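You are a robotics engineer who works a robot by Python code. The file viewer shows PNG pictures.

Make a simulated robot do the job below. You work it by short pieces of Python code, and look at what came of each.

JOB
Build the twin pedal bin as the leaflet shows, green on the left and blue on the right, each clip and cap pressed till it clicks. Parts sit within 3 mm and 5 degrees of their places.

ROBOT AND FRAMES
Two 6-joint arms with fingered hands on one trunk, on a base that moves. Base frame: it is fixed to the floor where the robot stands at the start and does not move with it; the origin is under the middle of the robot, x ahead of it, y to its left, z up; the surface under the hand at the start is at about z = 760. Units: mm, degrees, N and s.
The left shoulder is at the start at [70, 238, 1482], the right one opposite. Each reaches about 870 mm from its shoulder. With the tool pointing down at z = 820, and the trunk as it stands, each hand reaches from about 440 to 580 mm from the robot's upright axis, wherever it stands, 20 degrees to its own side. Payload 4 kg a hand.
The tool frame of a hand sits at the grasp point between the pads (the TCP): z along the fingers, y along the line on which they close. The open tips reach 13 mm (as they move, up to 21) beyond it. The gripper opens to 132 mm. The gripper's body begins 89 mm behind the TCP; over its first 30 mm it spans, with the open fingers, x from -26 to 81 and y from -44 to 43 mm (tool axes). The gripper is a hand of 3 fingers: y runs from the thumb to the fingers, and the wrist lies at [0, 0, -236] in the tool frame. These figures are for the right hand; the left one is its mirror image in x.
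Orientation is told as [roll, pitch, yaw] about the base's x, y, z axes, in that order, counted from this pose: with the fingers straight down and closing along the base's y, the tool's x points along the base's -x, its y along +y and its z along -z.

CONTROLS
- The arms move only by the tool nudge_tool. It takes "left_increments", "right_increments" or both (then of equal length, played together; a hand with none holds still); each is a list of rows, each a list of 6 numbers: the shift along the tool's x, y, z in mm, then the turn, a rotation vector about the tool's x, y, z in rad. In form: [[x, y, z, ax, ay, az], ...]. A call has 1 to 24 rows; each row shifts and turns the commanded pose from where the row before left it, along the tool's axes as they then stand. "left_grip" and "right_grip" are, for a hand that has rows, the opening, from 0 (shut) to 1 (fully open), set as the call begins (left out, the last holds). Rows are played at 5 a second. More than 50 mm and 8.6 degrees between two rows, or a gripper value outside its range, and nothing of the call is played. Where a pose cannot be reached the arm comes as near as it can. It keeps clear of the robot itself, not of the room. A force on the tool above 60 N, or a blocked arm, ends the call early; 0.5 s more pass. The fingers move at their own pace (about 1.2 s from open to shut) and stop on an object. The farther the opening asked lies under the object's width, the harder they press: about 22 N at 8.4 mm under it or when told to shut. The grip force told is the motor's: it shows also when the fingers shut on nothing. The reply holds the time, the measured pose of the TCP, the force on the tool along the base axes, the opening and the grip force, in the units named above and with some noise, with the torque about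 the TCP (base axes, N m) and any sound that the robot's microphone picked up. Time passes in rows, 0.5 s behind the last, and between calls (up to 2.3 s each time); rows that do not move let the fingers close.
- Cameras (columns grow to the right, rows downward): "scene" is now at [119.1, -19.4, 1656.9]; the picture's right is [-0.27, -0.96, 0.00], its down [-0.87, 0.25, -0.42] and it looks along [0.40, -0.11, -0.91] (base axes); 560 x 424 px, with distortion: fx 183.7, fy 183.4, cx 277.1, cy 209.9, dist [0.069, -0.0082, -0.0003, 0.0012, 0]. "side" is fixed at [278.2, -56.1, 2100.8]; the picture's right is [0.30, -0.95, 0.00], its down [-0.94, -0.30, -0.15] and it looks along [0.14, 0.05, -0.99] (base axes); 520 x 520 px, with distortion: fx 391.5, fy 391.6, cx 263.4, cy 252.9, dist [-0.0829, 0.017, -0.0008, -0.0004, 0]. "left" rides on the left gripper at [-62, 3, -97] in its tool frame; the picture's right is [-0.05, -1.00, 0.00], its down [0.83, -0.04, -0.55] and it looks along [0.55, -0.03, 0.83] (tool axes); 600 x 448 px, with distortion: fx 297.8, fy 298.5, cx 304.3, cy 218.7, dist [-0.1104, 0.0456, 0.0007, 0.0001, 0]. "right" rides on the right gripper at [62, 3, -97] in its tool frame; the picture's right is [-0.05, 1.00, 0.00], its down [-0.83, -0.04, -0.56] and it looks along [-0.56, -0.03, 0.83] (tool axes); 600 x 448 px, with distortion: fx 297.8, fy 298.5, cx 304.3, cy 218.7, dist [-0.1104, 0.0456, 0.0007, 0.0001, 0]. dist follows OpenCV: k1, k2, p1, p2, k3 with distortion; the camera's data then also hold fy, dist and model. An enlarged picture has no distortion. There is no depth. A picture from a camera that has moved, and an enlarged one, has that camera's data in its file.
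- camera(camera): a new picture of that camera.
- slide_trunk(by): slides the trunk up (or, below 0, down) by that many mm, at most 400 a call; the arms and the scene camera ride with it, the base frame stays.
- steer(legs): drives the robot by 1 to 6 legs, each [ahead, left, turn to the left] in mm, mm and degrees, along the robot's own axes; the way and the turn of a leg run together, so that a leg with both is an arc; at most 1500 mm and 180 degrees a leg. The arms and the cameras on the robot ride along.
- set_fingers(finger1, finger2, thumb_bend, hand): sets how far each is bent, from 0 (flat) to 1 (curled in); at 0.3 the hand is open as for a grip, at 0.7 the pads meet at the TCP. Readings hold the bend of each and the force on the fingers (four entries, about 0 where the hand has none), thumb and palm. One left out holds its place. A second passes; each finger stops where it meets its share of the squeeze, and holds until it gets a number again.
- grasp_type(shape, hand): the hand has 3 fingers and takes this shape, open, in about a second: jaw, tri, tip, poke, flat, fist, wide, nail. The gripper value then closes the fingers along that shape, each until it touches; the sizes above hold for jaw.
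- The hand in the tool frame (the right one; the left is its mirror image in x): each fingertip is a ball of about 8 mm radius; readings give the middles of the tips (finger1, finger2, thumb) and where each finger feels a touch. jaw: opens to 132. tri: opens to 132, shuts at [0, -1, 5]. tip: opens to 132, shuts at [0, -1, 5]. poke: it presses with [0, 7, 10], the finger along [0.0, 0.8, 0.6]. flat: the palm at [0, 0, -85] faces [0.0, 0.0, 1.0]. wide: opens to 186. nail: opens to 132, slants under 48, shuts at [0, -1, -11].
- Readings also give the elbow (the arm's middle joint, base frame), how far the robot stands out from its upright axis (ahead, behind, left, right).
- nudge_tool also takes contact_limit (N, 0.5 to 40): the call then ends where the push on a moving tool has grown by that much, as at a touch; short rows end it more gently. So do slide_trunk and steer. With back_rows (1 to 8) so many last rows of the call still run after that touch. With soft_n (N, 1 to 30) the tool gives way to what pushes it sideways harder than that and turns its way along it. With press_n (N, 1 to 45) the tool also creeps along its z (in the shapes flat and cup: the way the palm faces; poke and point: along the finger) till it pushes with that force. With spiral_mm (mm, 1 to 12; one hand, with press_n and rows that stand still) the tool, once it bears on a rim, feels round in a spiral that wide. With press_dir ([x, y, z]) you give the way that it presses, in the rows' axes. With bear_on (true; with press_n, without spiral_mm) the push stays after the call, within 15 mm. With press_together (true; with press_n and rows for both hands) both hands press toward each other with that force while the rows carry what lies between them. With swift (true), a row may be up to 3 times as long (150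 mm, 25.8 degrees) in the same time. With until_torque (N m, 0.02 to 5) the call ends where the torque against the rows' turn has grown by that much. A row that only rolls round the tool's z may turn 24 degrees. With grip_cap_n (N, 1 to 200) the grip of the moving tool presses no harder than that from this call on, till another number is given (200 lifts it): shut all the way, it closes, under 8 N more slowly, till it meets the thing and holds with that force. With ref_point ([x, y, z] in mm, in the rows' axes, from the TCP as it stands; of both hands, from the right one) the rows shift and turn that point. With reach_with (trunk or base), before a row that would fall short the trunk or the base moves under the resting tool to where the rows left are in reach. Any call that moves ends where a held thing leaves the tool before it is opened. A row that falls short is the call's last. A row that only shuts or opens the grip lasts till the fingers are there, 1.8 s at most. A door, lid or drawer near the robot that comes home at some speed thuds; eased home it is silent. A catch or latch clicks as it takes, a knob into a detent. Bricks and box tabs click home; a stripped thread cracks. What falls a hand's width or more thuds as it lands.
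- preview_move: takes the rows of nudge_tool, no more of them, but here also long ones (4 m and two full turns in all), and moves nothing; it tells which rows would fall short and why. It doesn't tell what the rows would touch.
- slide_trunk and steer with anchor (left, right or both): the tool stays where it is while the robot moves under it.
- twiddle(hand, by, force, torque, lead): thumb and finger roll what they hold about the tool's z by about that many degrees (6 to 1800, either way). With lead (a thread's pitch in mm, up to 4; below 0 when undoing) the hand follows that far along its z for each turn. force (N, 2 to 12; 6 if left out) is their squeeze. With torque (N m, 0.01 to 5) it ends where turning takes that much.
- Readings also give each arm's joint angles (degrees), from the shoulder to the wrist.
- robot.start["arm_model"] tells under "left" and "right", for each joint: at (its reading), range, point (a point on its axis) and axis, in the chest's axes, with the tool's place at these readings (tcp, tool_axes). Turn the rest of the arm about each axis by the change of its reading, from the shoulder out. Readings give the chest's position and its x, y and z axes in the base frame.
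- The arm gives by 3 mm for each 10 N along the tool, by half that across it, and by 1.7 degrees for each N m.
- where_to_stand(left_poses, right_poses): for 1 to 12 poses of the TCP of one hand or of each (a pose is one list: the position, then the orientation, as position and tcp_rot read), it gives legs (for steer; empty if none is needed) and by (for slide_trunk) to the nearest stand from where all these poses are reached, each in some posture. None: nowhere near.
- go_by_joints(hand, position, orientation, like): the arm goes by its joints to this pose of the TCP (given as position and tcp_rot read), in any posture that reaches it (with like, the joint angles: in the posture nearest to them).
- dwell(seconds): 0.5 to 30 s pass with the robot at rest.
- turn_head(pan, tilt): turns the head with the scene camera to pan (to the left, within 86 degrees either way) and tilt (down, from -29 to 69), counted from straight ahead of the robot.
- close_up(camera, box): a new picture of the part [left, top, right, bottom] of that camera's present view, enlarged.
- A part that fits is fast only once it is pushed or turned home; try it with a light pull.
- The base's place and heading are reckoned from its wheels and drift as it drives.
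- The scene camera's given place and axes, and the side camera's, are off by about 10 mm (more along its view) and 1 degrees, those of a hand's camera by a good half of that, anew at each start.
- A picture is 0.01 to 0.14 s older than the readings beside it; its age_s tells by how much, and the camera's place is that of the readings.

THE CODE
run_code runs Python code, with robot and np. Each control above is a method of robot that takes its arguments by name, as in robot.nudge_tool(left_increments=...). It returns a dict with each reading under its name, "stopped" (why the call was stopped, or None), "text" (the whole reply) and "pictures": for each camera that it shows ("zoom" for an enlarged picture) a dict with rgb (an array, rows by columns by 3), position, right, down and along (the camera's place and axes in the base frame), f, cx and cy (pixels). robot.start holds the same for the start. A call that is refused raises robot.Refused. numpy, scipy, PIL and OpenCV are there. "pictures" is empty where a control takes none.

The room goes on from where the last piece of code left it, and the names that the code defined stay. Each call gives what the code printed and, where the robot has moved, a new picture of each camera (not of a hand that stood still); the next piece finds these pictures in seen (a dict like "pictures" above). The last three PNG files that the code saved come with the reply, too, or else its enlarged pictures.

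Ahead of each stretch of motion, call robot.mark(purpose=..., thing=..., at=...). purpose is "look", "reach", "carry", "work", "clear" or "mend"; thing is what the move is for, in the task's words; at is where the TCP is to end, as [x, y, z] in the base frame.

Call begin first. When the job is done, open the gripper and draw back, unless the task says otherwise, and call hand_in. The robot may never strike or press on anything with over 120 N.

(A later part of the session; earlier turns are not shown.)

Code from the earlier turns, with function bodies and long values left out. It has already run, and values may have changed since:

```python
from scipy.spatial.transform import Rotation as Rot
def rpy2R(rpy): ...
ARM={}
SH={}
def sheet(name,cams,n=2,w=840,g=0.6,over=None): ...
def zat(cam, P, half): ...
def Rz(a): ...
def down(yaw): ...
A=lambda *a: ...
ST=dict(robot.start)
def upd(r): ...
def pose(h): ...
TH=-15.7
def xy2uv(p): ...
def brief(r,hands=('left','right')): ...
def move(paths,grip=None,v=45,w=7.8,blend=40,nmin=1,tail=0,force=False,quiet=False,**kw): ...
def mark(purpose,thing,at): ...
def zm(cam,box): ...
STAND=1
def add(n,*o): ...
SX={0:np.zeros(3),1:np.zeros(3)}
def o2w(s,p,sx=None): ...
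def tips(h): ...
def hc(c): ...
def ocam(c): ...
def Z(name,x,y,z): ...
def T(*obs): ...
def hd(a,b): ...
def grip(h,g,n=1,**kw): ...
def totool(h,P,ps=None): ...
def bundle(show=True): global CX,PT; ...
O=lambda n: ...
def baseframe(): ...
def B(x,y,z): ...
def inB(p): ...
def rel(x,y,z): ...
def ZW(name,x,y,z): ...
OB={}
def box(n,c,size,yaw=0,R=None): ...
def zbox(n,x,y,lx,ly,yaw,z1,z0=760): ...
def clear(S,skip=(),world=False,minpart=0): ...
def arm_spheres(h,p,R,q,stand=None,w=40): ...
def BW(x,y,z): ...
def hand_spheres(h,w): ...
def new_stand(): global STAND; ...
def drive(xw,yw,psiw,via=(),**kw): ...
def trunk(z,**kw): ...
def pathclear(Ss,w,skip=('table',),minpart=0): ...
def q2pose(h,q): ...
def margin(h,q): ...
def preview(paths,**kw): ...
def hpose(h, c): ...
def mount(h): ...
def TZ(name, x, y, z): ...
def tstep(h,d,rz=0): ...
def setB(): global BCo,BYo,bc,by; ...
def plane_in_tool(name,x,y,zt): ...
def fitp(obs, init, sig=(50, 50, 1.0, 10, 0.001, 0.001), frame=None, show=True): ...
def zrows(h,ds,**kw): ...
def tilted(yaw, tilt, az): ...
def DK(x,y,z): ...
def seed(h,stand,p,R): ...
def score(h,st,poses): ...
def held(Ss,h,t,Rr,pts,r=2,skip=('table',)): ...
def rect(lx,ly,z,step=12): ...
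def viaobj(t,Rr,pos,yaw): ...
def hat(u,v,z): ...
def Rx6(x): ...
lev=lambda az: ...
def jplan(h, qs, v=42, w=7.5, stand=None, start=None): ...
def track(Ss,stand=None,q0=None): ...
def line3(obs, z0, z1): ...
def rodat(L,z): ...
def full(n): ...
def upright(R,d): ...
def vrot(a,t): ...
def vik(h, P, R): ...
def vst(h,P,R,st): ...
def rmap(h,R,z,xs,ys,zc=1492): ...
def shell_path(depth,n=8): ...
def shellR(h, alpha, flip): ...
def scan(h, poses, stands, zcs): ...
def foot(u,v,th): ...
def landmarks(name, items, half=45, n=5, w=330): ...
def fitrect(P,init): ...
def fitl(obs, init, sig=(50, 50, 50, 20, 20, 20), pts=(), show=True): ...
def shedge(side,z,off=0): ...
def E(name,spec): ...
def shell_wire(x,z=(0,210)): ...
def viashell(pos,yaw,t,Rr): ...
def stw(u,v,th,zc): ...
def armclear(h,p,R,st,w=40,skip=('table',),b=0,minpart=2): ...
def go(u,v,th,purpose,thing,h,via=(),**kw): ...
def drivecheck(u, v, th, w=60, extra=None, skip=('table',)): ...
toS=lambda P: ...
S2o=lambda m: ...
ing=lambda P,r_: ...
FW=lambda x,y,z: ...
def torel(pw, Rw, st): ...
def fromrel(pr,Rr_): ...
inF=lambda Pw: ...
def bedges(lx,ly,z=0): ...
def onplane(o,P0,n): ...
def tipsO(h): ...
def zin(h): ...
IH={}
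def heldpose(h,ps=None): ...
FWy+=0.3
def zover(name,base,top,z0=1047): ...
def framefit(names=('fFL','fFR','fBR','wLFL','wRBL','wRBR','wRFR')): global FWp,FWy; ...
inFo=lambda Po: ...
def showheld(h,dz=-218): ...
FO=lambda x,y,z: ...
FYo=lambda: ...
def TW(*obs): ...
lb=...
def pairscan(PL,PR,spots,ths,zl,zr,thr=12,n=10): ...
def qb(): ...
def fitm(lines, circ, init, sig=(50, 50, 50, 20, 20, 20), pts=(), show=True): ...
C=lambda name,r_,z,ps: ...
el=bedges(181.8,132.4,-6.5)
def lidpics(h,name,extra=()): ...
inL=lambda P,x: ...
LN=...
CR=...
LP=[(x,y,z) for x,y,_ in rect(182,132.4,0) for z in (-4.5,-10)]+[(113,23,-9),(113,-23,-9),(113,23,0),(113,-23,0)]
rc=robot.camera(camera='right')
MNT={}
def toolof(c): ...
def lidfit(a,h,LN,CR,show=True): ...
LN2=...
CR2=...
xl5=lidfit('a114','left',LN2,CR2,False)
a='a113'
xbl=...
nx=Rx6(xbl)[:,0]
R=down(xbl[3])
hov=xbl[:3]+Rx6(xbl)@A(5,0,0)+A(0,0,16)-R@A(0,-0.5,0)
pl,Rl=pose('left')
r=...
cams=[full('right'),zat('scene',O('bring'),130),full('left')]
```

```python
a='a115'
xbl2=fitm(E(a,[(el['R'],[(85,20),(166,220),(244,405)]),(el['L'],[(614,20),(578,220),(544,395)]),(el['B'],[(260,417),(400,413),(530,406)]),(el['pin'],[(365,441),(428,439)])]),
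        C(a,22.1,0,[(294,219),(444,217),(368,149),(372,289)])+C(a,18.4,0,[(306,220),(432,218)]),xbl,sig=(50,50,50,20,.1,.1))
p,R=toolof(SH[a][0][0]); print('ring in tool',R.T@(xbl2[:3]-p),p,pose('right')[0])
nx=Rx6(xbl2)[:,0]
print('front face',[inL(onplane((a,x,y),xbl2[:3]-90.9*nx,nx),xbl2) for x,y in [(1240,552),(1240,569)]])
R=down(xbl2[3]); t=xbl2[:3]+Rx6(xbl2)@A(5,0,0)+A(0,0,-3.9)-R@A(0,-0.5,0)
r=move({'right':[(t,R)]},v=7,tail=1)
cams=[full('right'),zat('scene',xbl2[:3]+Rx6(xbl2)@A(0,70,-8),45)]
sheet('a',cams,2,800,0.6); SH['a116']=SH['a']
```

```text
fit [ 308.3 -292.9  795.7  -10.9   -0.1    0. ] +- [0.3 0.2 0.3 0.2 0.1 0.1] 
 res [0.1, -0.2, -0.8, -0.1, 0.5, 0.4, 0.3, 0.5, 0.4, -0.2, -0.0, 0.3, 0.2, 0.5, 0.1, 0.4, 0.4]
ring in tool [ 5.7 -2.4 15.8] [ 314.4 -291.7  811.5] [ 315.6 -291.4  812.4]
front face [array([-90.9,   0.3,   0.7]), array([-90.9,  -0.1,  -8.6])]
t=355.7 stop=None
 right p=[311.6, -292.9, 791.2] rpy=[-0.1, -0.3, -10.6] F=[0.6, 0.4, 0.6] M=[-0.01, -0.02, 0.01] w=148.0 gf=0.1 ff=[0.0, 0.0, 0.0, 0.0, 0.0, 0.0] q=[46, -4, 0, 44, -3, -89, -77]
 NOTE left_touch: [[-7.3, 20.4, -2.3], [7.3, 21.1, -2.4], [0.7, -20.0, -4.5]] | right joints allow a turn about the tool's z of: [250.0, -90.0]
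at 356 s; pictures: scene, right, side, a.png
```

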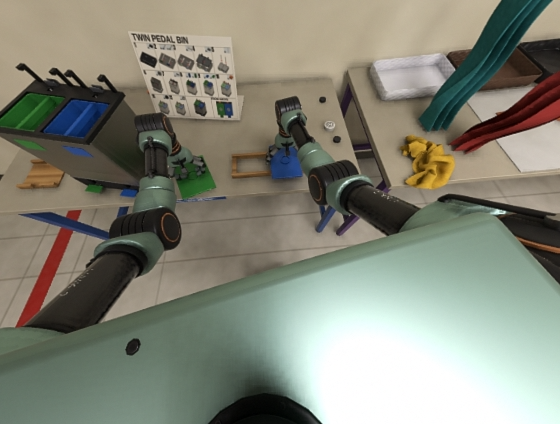

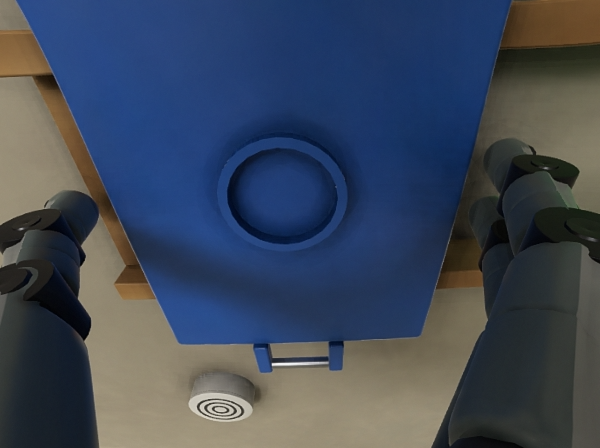

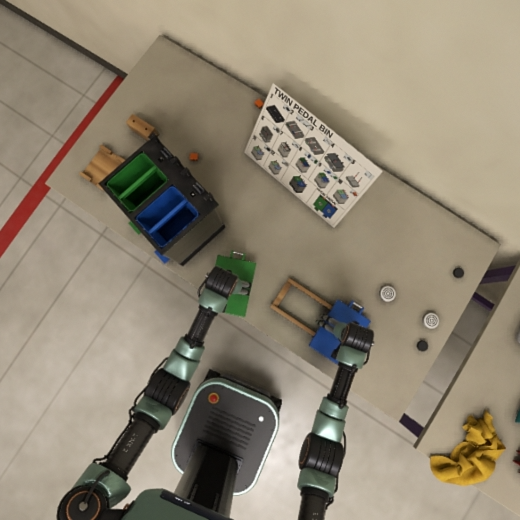

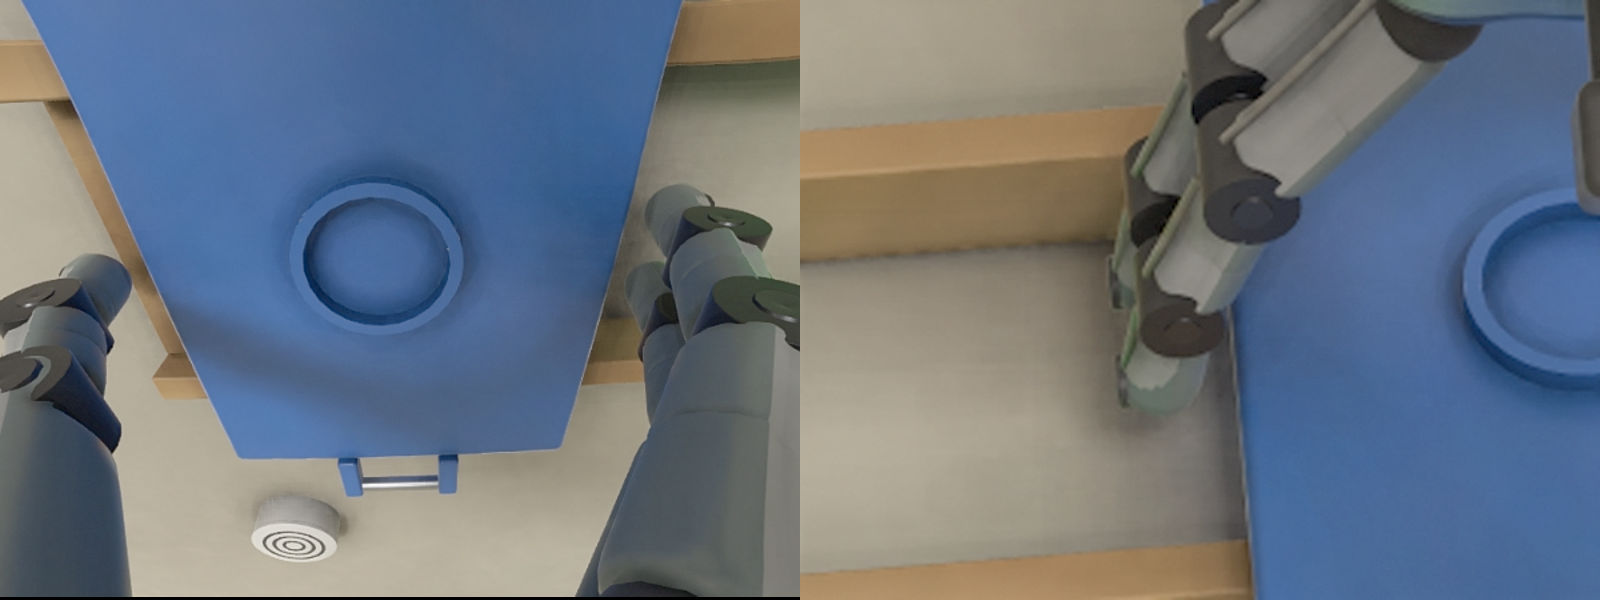

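```python
r=grip('right',0.6,n=2,grip_cap_n=16)
p,R=pose('right'); mark('carry','blue lid',p+A(0,0,12))
r=zrows('right',[4,6,0,0]); brief(r,['right']); print(r['right_fingertips'])
cams=[full('right'),zm('right',[205,120,360,236]),zm('right',[235,315,365,412]),zat('scene',xbl2[:3]+Rx6(xbl2)@A(0,70,0),45)]
sheet('a',cams,2,800,0.6); SH['a117']=SH['a']
```

```text
t=357.2 stop=None
 right p=[311.1, -294.8, 792.6] rpy=[-0.4, -0.2, -10.7] F=[-0.1, 0.8, 2.2] M=[-0.2, 0.0, -0.01] w=124.0 gf=15.8 ff=[8.4, 8.0, 0.0, 0.0, 16.2, 0.0] q=[46, -4, 0, 44, -3, -89, -77]
 NOTE left_mean force: [-0.12, -0.23, -1.31] | left_touch: [[-7.0, 20.1, -3.2], [7.4, 20.7, -2.9], [0.6, -22.5, -3.1]] | right_mean force: [0.02, 0.1, 0.76] | right_touch: [[12.4, 62.9, 3.2], [-11.5, 63.6, 3.0], [0.3, -69.3, -0.8]] | right joints allow a turn about the tool's z of: [250.0, -90.0]
  tips [[13.3, 69.3, 5.0], [-11.6, 68.5, 4.7], [0.0, -75.7, 3.0]] bend [0.33, 0.33, 0.31]
right z 801.6 F [-0.1, -0.7, -1.4] w 124.0 ['right_mean force: [-0.21, -0.14, -0.62]']
t=358.1 stop=None
 right p=[311.7, -294.7, 801.6] rpy=[0.0, -0.3, -10.6] F=[-0.1, -0.7, -1.4] M=[-0.01, 0.03, 0.03] w=124.0 gf=16.1 ff=[8.4, 8.0, 0.0, 0.0, 16.0, 0.0] q=[45, -4, 0, 46, -3, -91, -77]
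 NOTE left_mean force: [-0.1, -0.54, -1.45] | left_touch: [[-6.8, 20.3, -1.8], [6.0, 21.1, -3.3], [-0.2, -22.4, -3.3]] | right_mean force: [-0.21, -0.14, -0.62] | right_touch: [[12.4, 62.8, 3.1], [-11.5, 62.8, 3.3], [-0.3, -69.1, 1.3]] | right joints allow a turn about the tool's z of: [250.0, -90.0]
[[13.3, 69.3, 5.0], [-11.6, 68.5, 4.7], [1.2, -76.9, 3.8]]
at 358 s; pictures: scene, right, side, a.png
```

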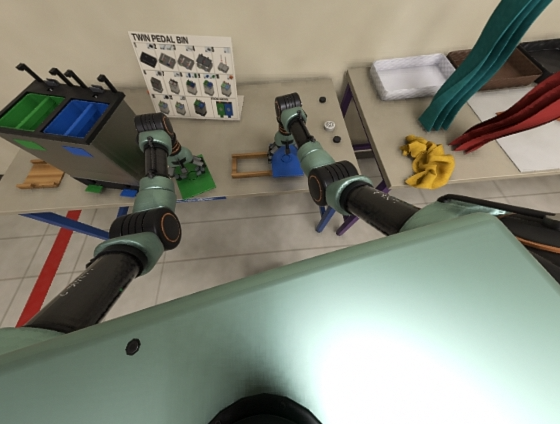

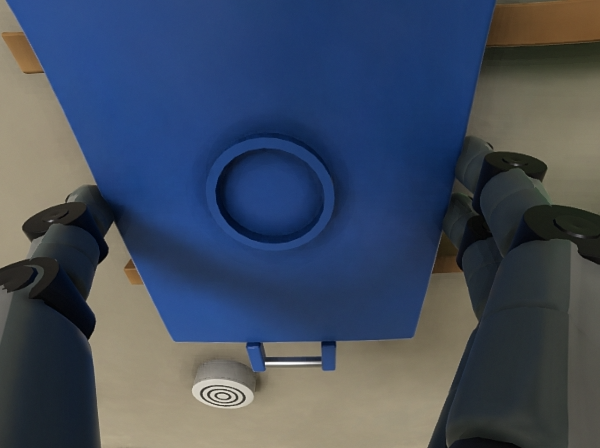

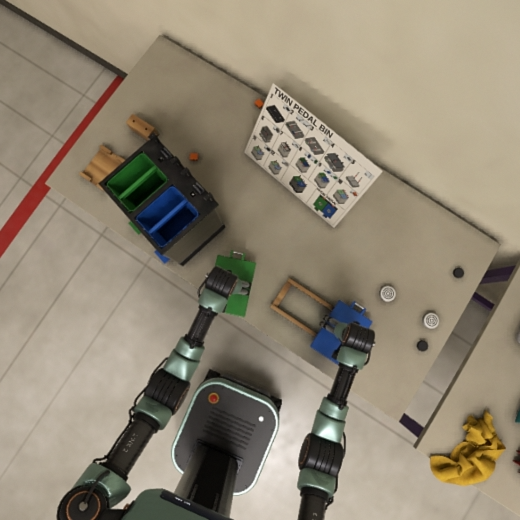

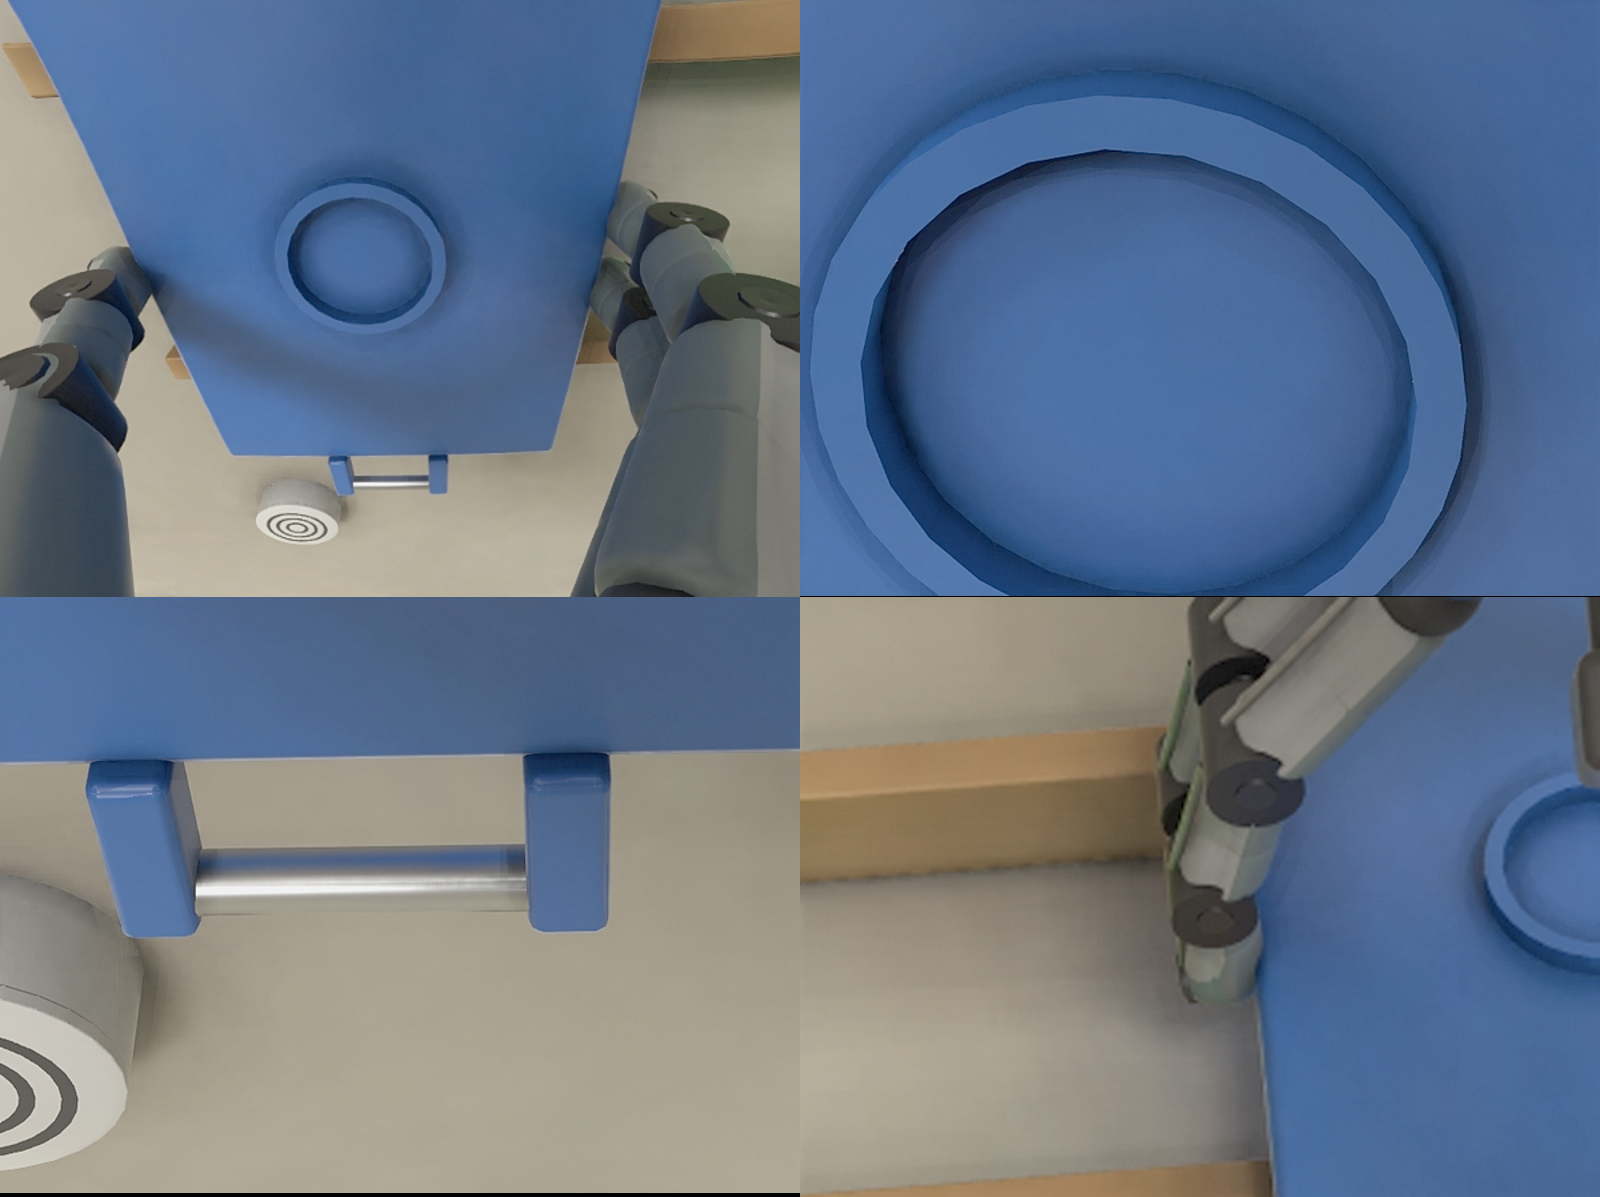

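```python
a='a117'
LNb=E(a,[(el['R'],[(19,20),(110,200),(228,445)]),(el['L'],[(657,20),(620,170),(554,440)]),(el['B'],[(40,761),(350,757),(750,749)]),(el['pin'],[(215,881),(510,877)])])
CRb=C(a,22.1,0,[(1120,96),(811,370),(1467,400),(900,172),(1370,195),(880,540),(1420,555)])+C(a,18.4,0,[(1120,150),(862,380),(1414,400)])
xb9=lidfit(a,'right',LNb,CRb)
h0=ST['robot x, y, heading'][2]
tr_=viashell(rel(652,-200,908),h0-11.3,*IH['right'])
mark('carry','blue lid',tr_[0])
p,R=pose('right')
r=move({'right':[(p+A(0,0,35),R,15),tr_]},v=20,w=2)
LS3=(*xy2uv(o2w(STAND,rel(0,0,0))),-8.8); print(LS3)
r=go(*LS3,'mend','green lid','left',contact_limit=25)
cams=[full('left'),zat('scene',pose('left')[0],200),zat('side',o2w(STAND,pose('left')[0]),200),full('right')]
sheet('a',cams,2,800,0.6); SH['a118']=SH['a']
```

```text
fit [ 309.3 -297.   806.6  -10.8   -0.5    1.1] +- [0.2 0.2 0.3 0.2 0.2 0.3] 
 res [0.2, -0.3, -0.6, -0.2, 0.6, 0.6, 0.2, 0.3, 0.3, -0.1, -0.1, 0.1, 0.2, 0.2, 0.1, 0.1, 0.1, 0.5, 0.4, 0.4, 0.3]
ring in tool [ 3.1 -3.6 -4. ] ypr in hand [ 0.  -0.2  1.2] tool [ 313.1 -294.   802.6] [ 311.7 -294.7  801.6]
t=360.3 stop=None
 right p=[328.7, -291.8, 904.6] rpy=[-1.1, 0.0, -11.6] F=[-0.5, 0.2, -1.0] M=[-0.01, -0.01, -0.02] w=124.0 gf=16.0 ff=[8.5, 7.9, 0.0, 0.0, 16.1, 0.0] q=[52, -4, 0, 53, -4, -105, -76]
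 NOTE left_touch: [[-7.3, 20.9, -2.6], [6.8, 20.9, -4.0], [0.1, -21.4, -2.9]] | right_touch: [[12.6, 62.9, 2.9], [-11.1, 62.9, 2.6], [0.1, -68.4, 0.7]] | right joints allow a turn about the tool's z of: [240.0, -90.0]
(np.float64(-305.21246853436645), np.float64(-151.75415874613728), -8.8)
legs [[0.0, 0.0, -20.1]] -> [-328.8, -89.4, -19.8]
t=363.6 stop=None
 left p=[341.2, -127.4, 820.5] rpy=[0.4, 1.4, 171.4] F=[0.2, -0.1, -1.9] M=[0.0, -0.01, 0.0] w=33.0 gf=12.4 ff=[6.7, 5.7, 0.0, 0.0, 11.8, 0.0] q=[44, -5, 0, 51, -3, -94, -76]
 right p=[222.3, -499.7, 905.5] rpy=[-0.9, 0.0, -31.2] F=[0.4, 0.6, -2.6] M=[0.0, -0.02, 0.01] w=124.0 gf=15.9 ff=[8.3, 8.0, 0.1, 0.0, 15.8, 0.0] q=[52, -4, 0, 53, -4, -105, -76]
 NOTE left_touch: [[-6.3, 21.8, -1.5], [6.4, 22.2, -2.8], [-0.3, -20.0, -3.3]] | right_touch: [[12.3, 63.3, 2.9], [-11.2, 63.6, 3.0], [0.2, -68.9, 1.2]]
stand uv [-308.2 -149.1] -8.416774509434177
at 364 s; pictures: scene, right, left, side, a.png
```

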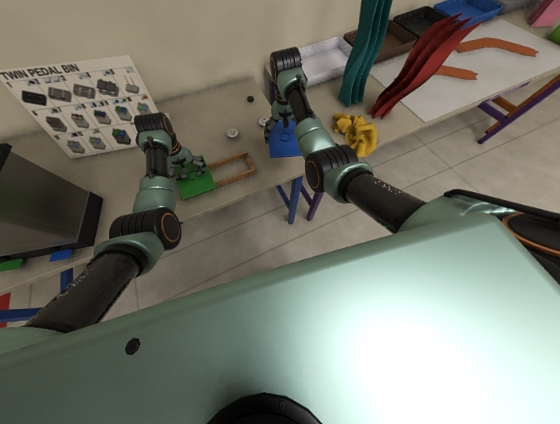

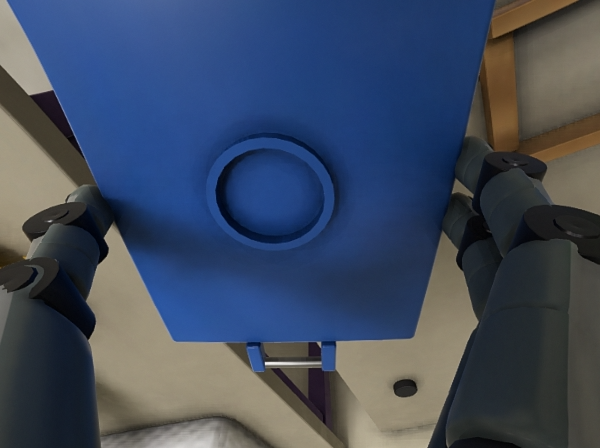

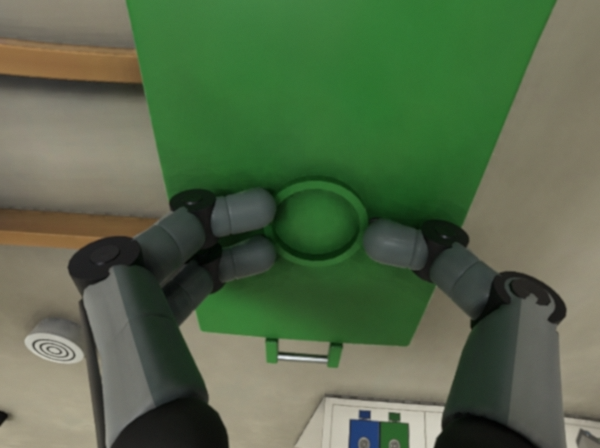

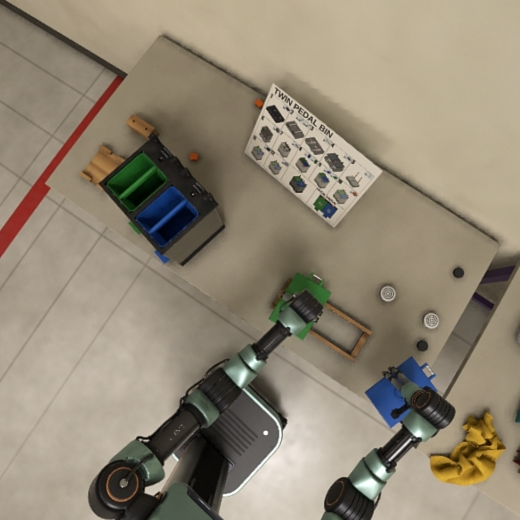

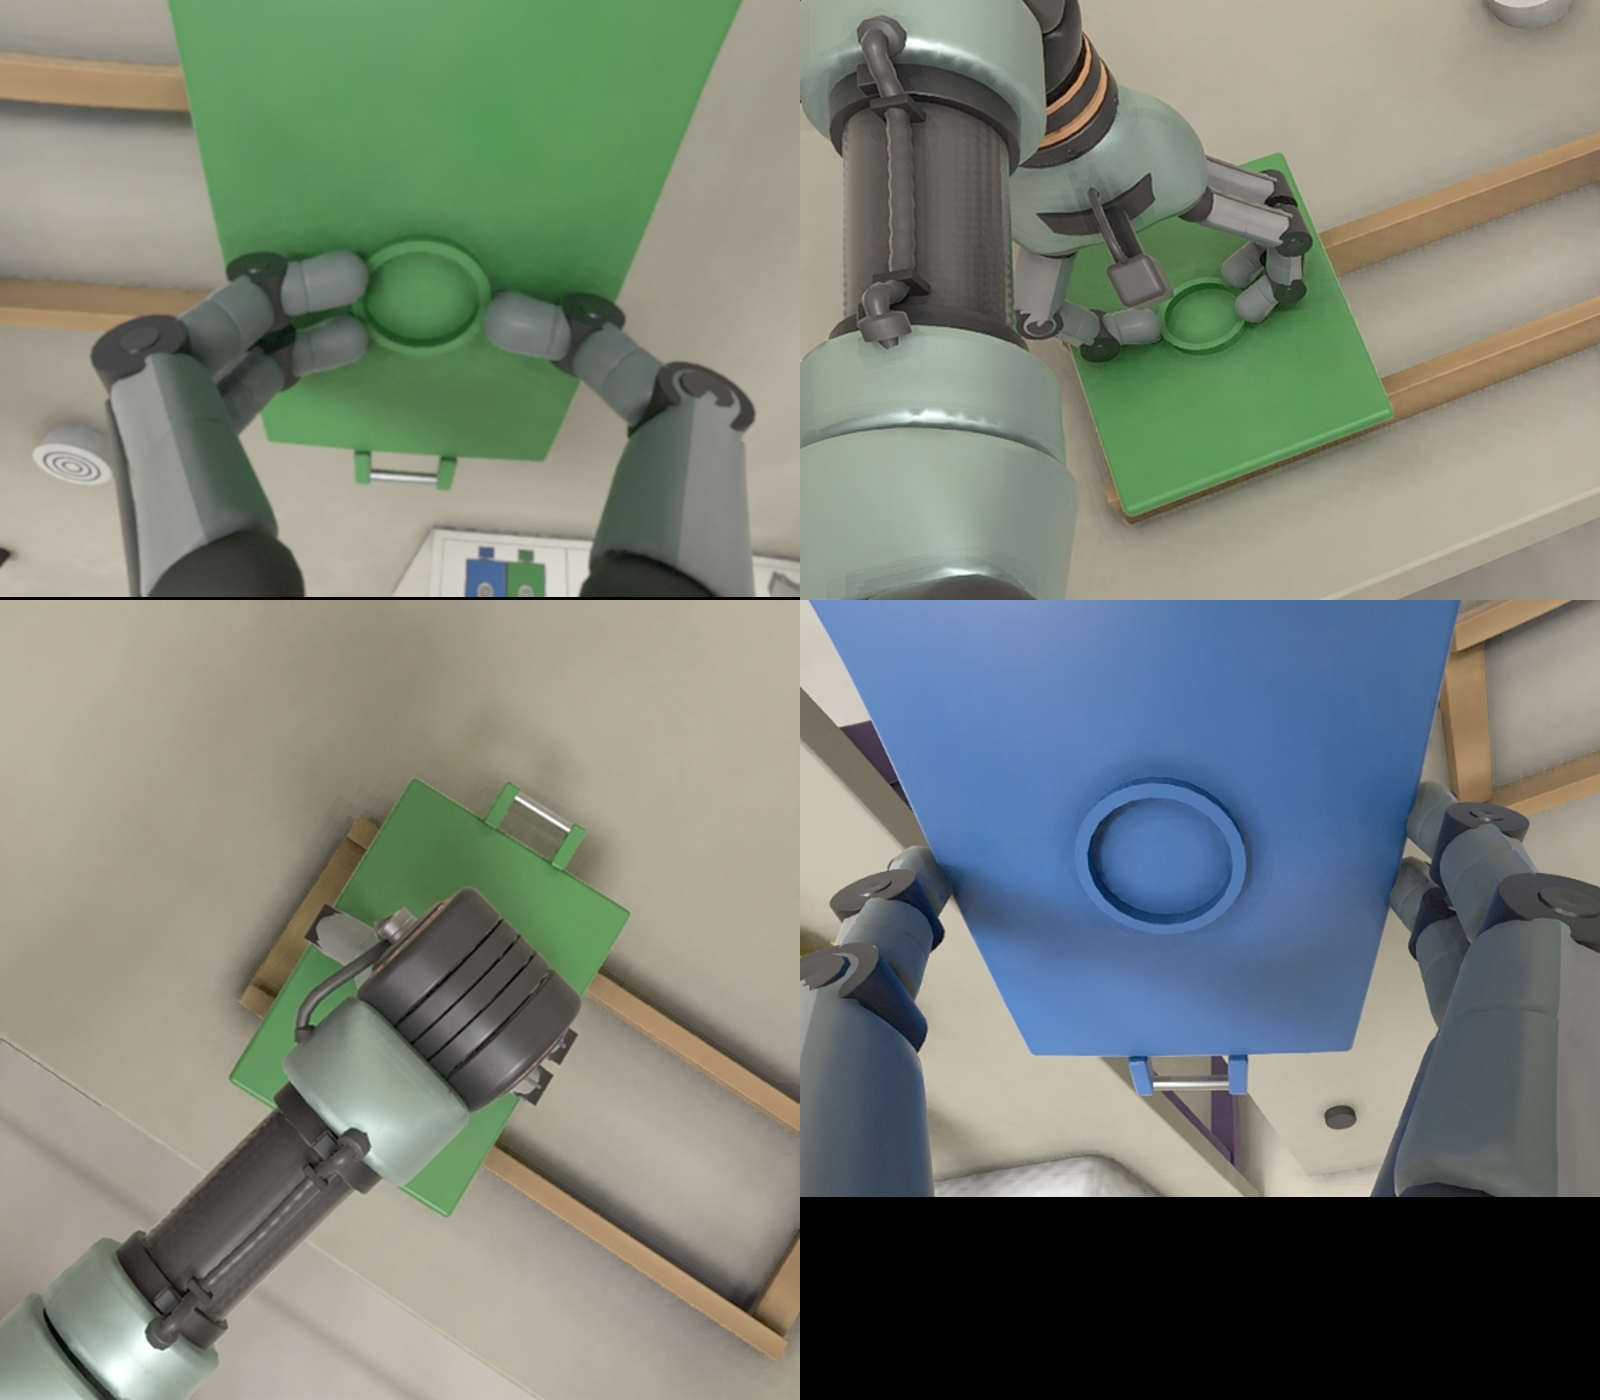

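```python
p,R=pose('left'); mark('mend','green lid',p-A(0,0,26))
r=zrows('left',[-8,-8,-4]); r=zrows('left',[-2.5]*4,contact_limit=2)
r=grip('left',0.36)
r=zrows('left',[10,12])
r=upd(robot.grasp_type(shape='wide',hand='left')); brief(r,['left'])
cams=[full('left')]
sheet('a',cams,1,1200,0.6); SH['a119']=SH['a']
```

```text
left z 800.1 F [-0.5, 0.0, -1.2] w 32.9 []
left z 793.8 F [0.6, 0.3, -1.1] w 32.9 ["stopped in row 4 (left hand): the force on the tool changed by as much as was asked; the commanded pose now lies on the row's line, as far along as the tool got"]
t=367.4 stop=None
 left p=[340.6, -127.7, 793.4] rpy=[0.4, 1.4, 171.4] F=[0.6, -0.3, -0.2] M=[-0.02, -0.01, 0.0] w=48.4 gf=0.0 ff=[0.0, 0.0, 0.0, 0.0, 0.1, 0.0] q=[45, -5, 0, 46, -3, -89, -76]
 NOTE left_mean force: [0.07, 0.08, 0.02] | right_mean force: [0.01, -0.1, -1.37] | right_touch: [[11.9, 62.9, 2.3], [-10.7, 63.4, 3.5], [0.0, -69.5, 1.1]] | left joints allow a turn about the tool's z of: [90.0, -240.0]
  tips [[-11.7, 31.7, -11.1], [11.8, 31.2, -11.6], [-0.2, -35.1, -11.1]] bend [0.59, 0.59, 0.42]
left z 816.5 F [0.4, 0.0, 0.6] w 48.3 []
t=369.2 stop=None
 left p=[341.3, -128.0, 816.4] rpy=[0.4, 1.4, 171.4] F=[-1.2, -1.0, 0.0] M=[-0.01, 0.0, 0.0] w=183.3 gf=0.1 ff=[0.0, 0.1, 0.0, 0.1, 0.0, 0.1] q=[45, -5, 0, 50, -3, -93, -76]
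 NOTE right_touch: [[12.4, 63.2, 3.1], [-11.7, 63.3, 2.9], [0.4, -69.2, 0.7]]
at 369 s; pictures: scene, left, side, a.png
```

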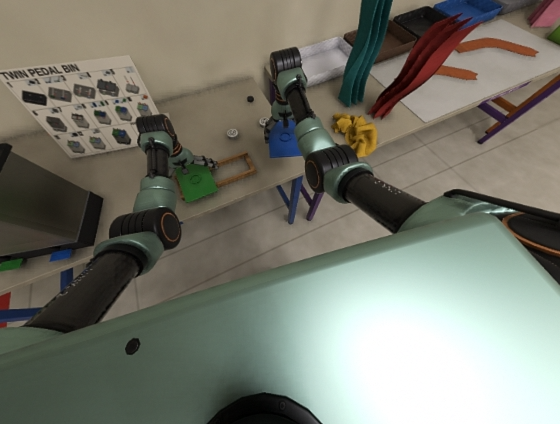

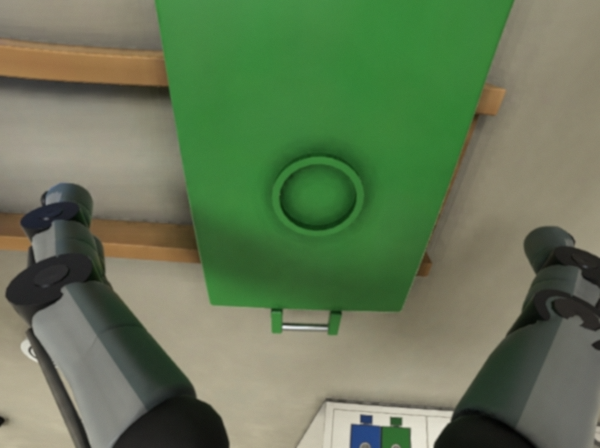

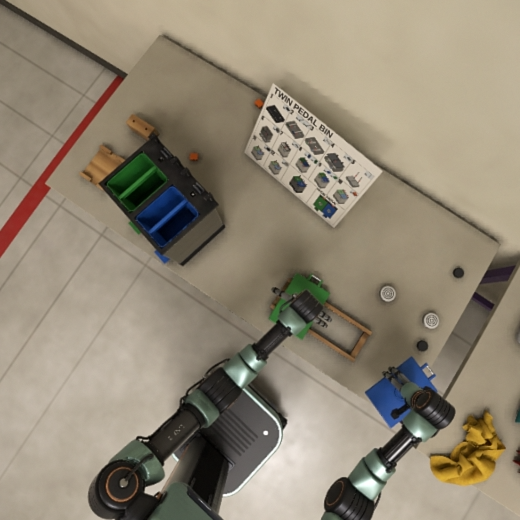

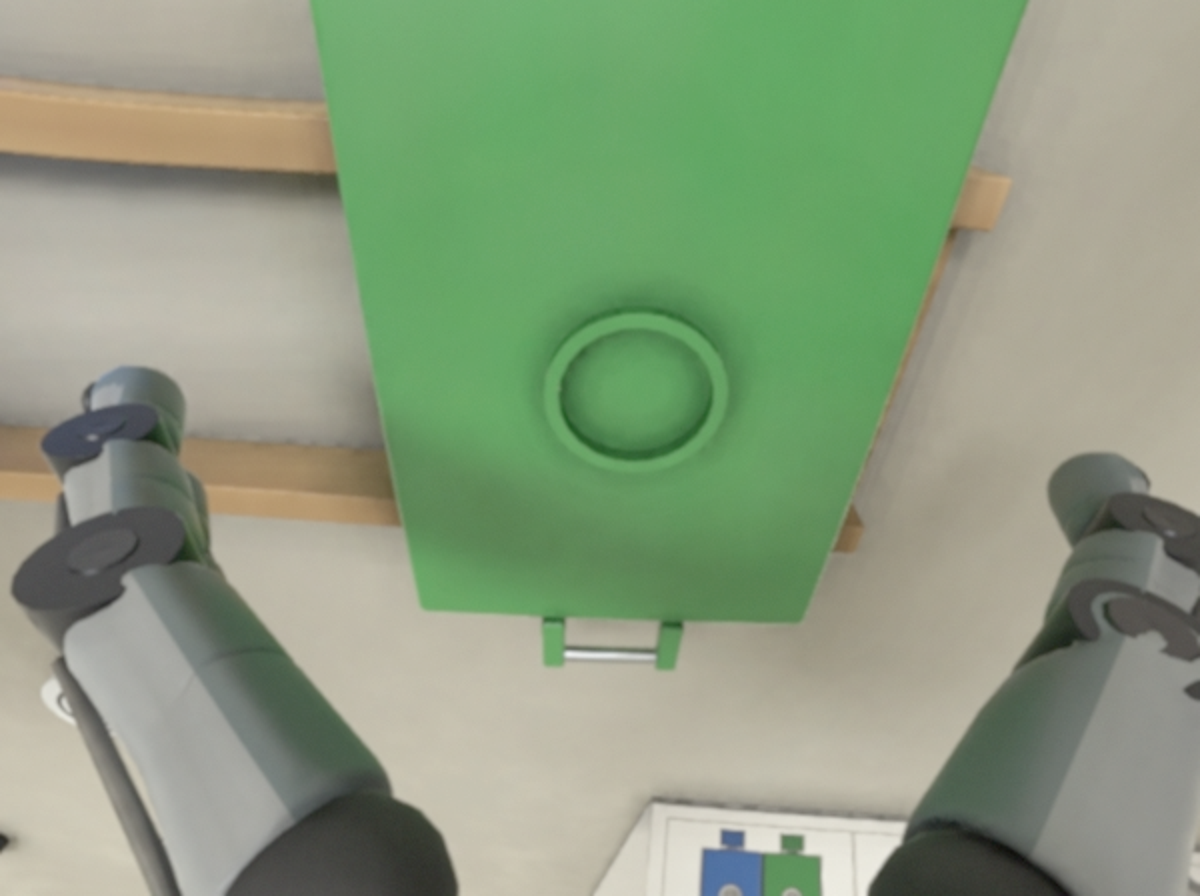

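```python
a='a119'
xg9=fitm(E(a,[(el['R'],[(314,30),(360,300),(418,595)]),(el['L'],[(1016,30),(925,300),(809,605)]),(el['B'],[(440,611),(600,618),(790,623)]),(el['pin'],[(570,654),(650,657)])]),
        C(a,22.1,0,[(545,395),(729,391),(638,311),(634,474)])+C(a,18.4,0,[(560,393),(714,392)]),(*pose('left')[0][:2],797,-8.6,0,0),sig=(50,50,50,20,.1,.1))
R=down(xg9[3]+180); t=xg9[:3]+Rx6(xg9)@A(5,0,0)-R@A(0,-0.5,0); t[2]=792.9
mark('mend','green lid',t)
r=move({'left':[(t+A(0,0,10),R,4),(t,R)]},grip={'left':0.785},v=6,tail=1)
print(r['left_fingertips'])
r=grip('left',0.6,n=2,grip_cap_n=16)
p,R=pose('left'); mark('carry','green lid',p+A(0,0,12))
r=zrows('left',[4,6,0,0]); brief(r,['left']); print(r['left_fingertips'])
lidpics('left','a120')
```

```text
fit [ 342.1 -128.4  796.9   -9.    -0.    -0. ] +- [0.5 0.2 0.3 0.2 0.1 0.1] 
 res [-0.0, -0.1, -0.2, 0.4, -0.2, 0.7, -0.1, -0.1, -0.1, 0.4, 0.5, 0.0, 0.2, 0.7, 0.5, 0.1, 0.3]
t=371.1 stop=None
 left p=[346.6, -128.4, 791.1] rpy=[-0.2, 0.0, 171.1] F=[-0.2, 0.0, -1.0] M=[-0.01, 0.01, 0.02] w=145.0 gf=0.1 ff=[0.0, 0.0, 0.0, 0.0, 0.0, 0.1] q=[49, -5, 0, 38, -3, -87, -75]
 NOTE right_touch: [[12.5, 63.2, 3.5], [-10.4, 62.7, 2.7], [0.2, -69.1, 1.5]] | left joints allow a turn about the tool's z of: [90.0, -240.0]
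[[-11.8, 80.8, 1.9], [12.1, 81.0, 0.8], [-0.1, -81.7, -0.5]]
t=372.6 stop=None
 left p=[346.5, -128.5, 792.2] rpy=[-0.3, 0.0, 171.2] F=[0.5, -1.2, 1.2] M=[0.18, -0.04, 0.01] w=125.2 gf=16.0 ff=[8.2, 7.5, 0.0, 0.1, 15.1, 0.0] q=[49, -5, 0, 38, -3, -87, -75]
 NOTE left_mean force: [0.09, -0.35, 0.61] | left_touch: [[-12.3, 64.2, 2.1], [12.4, 64.3, 2.3], [0.5, -68.2, -0.8]] | right_mean force: [-0.08, -0.15, -1.29] | right_touch: [[12.3, 63.1, 2.6], [-11.1, 63.5, 3.1], [0.1, -69.4, 1.5]] | left joints allow a turn about the tool's z of: [90.0, -240.0]
  tips [[-12.0, 68.2, 5.0], [12.2, 69.7, 5.6], [-0.3, -75.1, 3.5]] bend [0.33, 0.33, 0.31]
left z 801.5 F [0.0, -0.6, -1.8] w 125.2 ['left_mean force: [-0.76, 0.19, -1.6]']
t=373.6 stop=None
 left p=[347.6, -128.2, 801.5] rpy=[0.1, 0.1, 171.1] F=[0.0, -0.6, -1.8] M=[0.0, 0.0, 0.01] w=125.2 gf=16.3 ff=[8.1, 7.7, 0.0, 0.0, 15.4, 0.0] q=[48, -5, 0, 41, -3, -89, -76]
 NOTE left_mean force: [-0.76, 0.19, -1.6] | left_touch: [[-12.2, 64.6, 3.0], [12.3, 63.4, 1.9], [-0.3, -68.1, -0.4]] | right_mean force: [0.56, -0.08, -1.25] | right_touch: [[11.7, 62.4, 3.3], [-11.1, 62.9, 3.5], [0.0, -69.0, 1.7]] | left joints allow a turn about the tool's z of: [90.0, -240.0]
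[[-12.0, 68.2, 5.0], [12.2, 69.7, 5.6], [-0.3, -75.1, 3.5]]
at 374 s; pictures: scene, left, side, a.png
```

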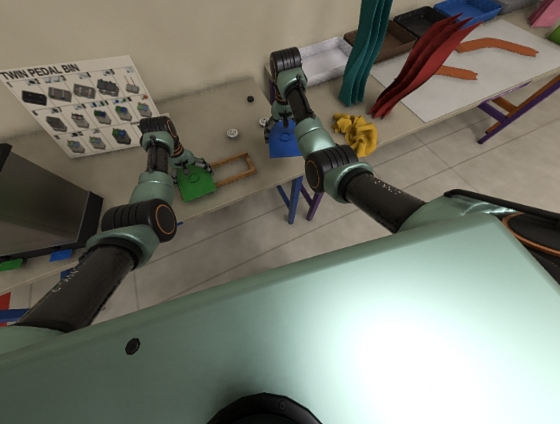

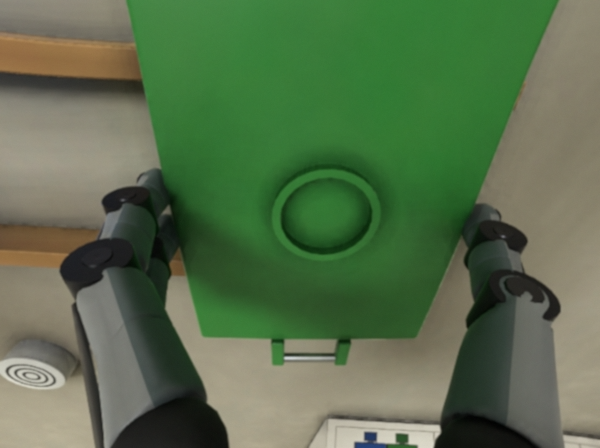

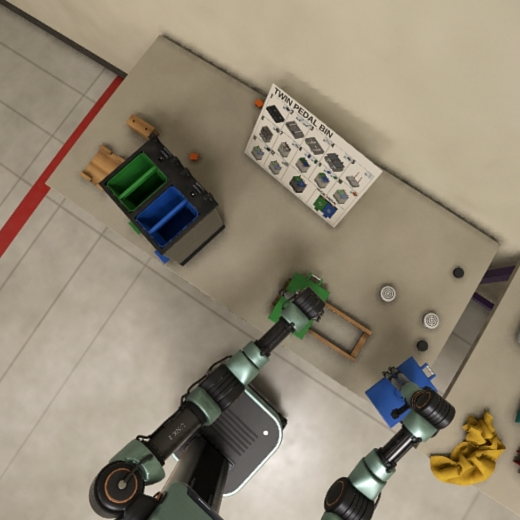

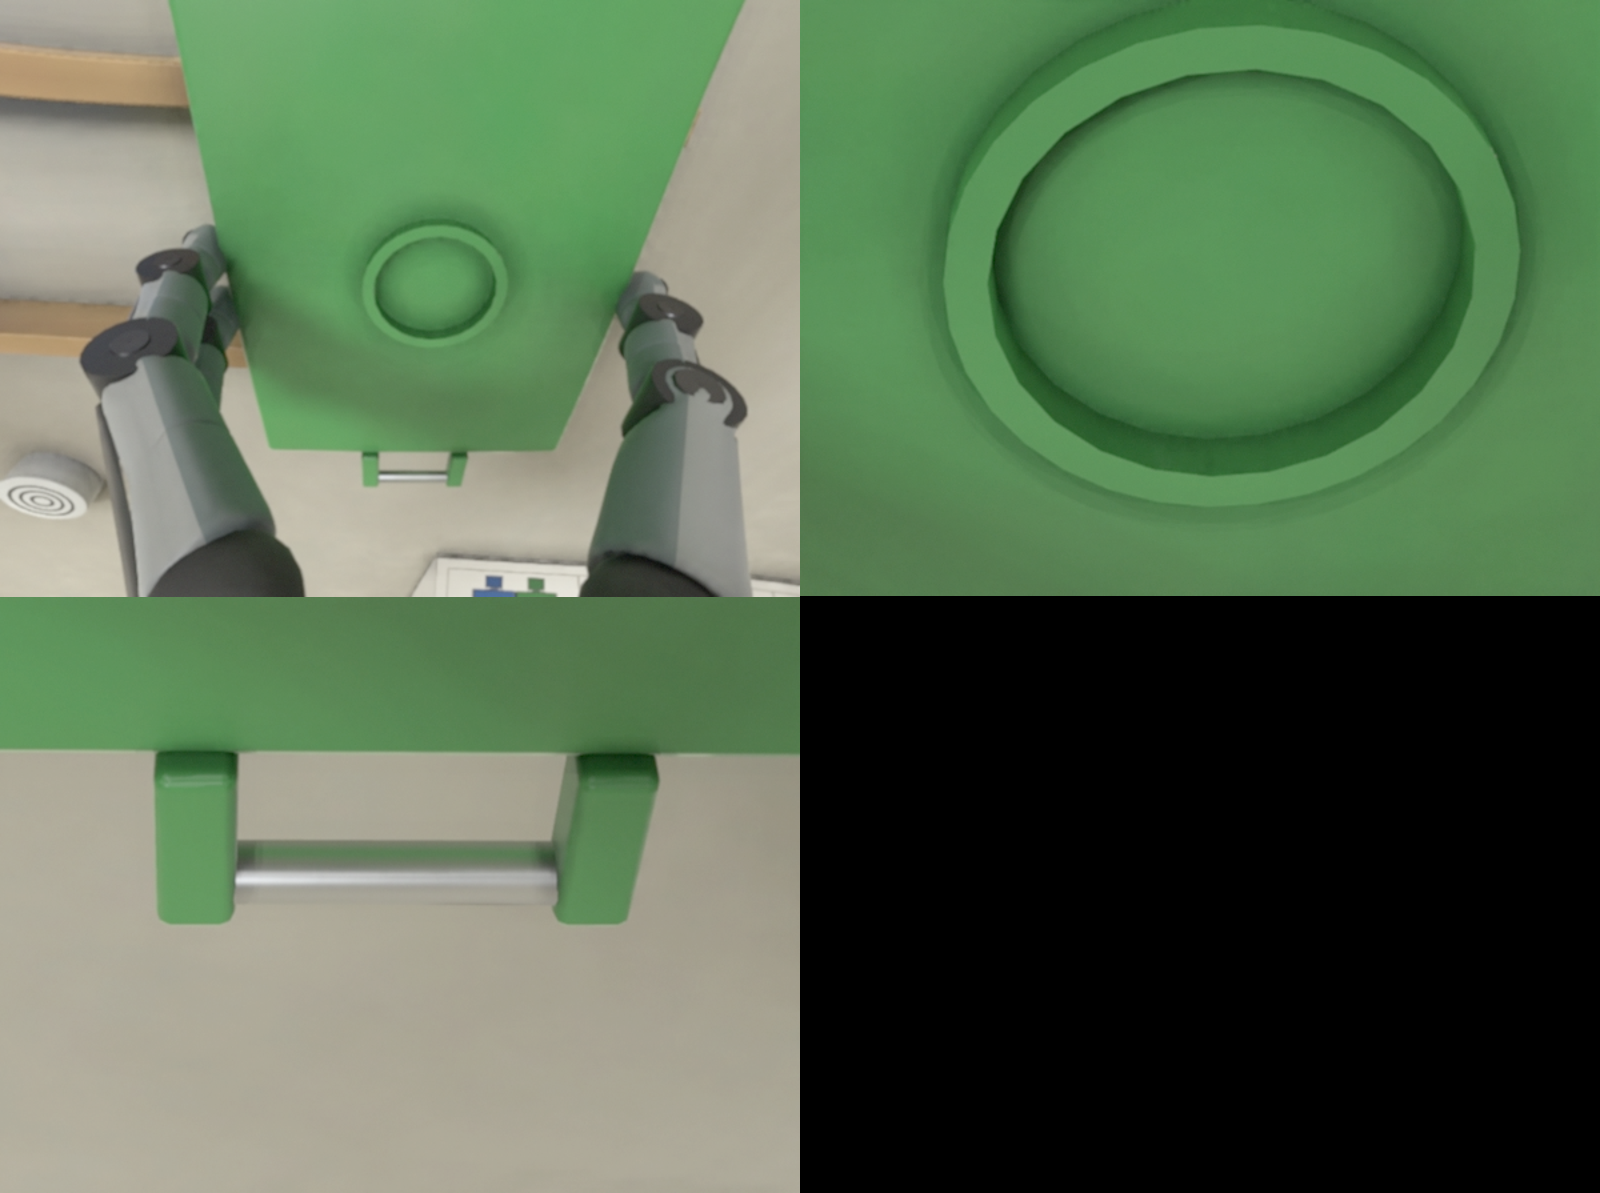

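```python
a='a120'
LNg=E(a,[(el['R'],[(171,20),(210,200),(269,435)]),(el['L'],[(736,20),(650,230),(560,438)]),(el['B'],[(60,750),(400,752),(750,755)]),(el['pin'],[(250,872),(540,873)])])
CRg=C(a,22.1,0,[(1250,25),(944,282),(1520,245),(1215,507),(1045,97),(1440,92),(1420,430),(1030,443)])+C(a,18.4,0,[(1250,70),(989,282),(1474,250),(1212,476)])
xg10=lidfit(a,'left',LNg,CRg)
h0=ST['robot x, y, heading'][2]
tl_=viashell(rel(652,200,908),h0+11.3,*IH['left'])
mark('carry','green lid',tl_[0]+A(0,0,227))
p,R=pose('left')
r=move({'left':[(p+A(0,0,35),R,15),tl_]},v=25,w=2)
r=trunk(1492)
def standfor(h,Pw,yaw):
    # stand that brings the held thing, as it is now, to the world place Pw with this heading
    c,Rb=heldpose(h); x0,y0,h0=ST['robot x, y, heading']; pr=Rz(h0).T@(c-A(x0,y0,0)); yr=np.degrees(np.arctan2(Rb[1,0],Rb[0,0]))-h0
    psi=yaw-yr; xy=np.array(Pw[:2])-(Rz(psi)@pr)[:2]; return (*xy2uv(xy),psi-TH)
GS=standfor('left',FW(-15,69.8,0),FWy); BS=standfor('right',FW(-15,-69.8,0),FWy); print(GS,BS)
ex=np.vstack([heldpose(h)[0]+np.array(LP)@heldpose(h)[1].T for h in ARM]); OB.pop('lids'); zbox('rack',300,-238,122,330,-15.2,787)
drivecheck(*GS,w=128,extra=ex)
```

```text
fit [ 343.7 -123.9  807.5  351.3   -0.2   -1. ] +- [0.3 0.2 0.3 0.3 0.1 0.4] 
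 res [0.1, -0.1, -1.2, -0.2, 0.1, 1.1, 0.2, 0.2, 0.4, -0.0, 0.0, 0.2, 0.2, 0.2, 0.1, -0.1, 0.0, -0.4, -0.1, 0.4, 0.4, 0.4, 0.3]
ring in tool [-3.7 -3.2 -5.1] ypr in hand [ 0.1 -0.2 -1. ] tool [ 346.9 -127.6  802.3] [ 347.6 -128.2  801.5]
t=375.3 stop=None
 left p=[355.5, -124.3, 903.8] rpy=[-0.8, -0.4, 171.1] F=[-0.8, 0.3, 0.4] M=[0.04, 0.0, 0.02] w=125.2 gf=16.0 ff=[8.1, 7.7, 0.1, 0.0, 15.4, 0.1] q=[52, -5, 0, 54, -4, -106, -76]
 NOTE left_touch: [[-12.6, 63.8, 3.2], [12.4, 63.8, 2.6], [-0.3, -67.8, 0.7]] | right_touch: [[11.8, 63.1, 3.4], [-10.6, 63.3, 2.8], [0.7, -68.3, 0.9]] | left joints allow a turn about the tool's z of: [90.0, -240.0]
chest [-318.6, -90.1, 1492.2] None
(np.float64(-302.640908162088), np.float64(614.3765138361115), np.float64(-24.19542948618898)) (np.float64(-305.28883854835703), np.float64(616.6884810817266), np.float64(-1.7762013992146244))
drive clearance [(('held', 'posts'), (27, 0, np.float64(0.54))), (('left', 'posts'), (65, 0, np.float64(0.5))), (('left', 'bin'), (68, 0, np.float64(0.79))), (('held', 'bin'), (76, 0, np.float64(0.5))), (('right', 'bin'), (128, 0, np.float64(1.0)))]
at 379 s; pictures: scene, right, left, side
```

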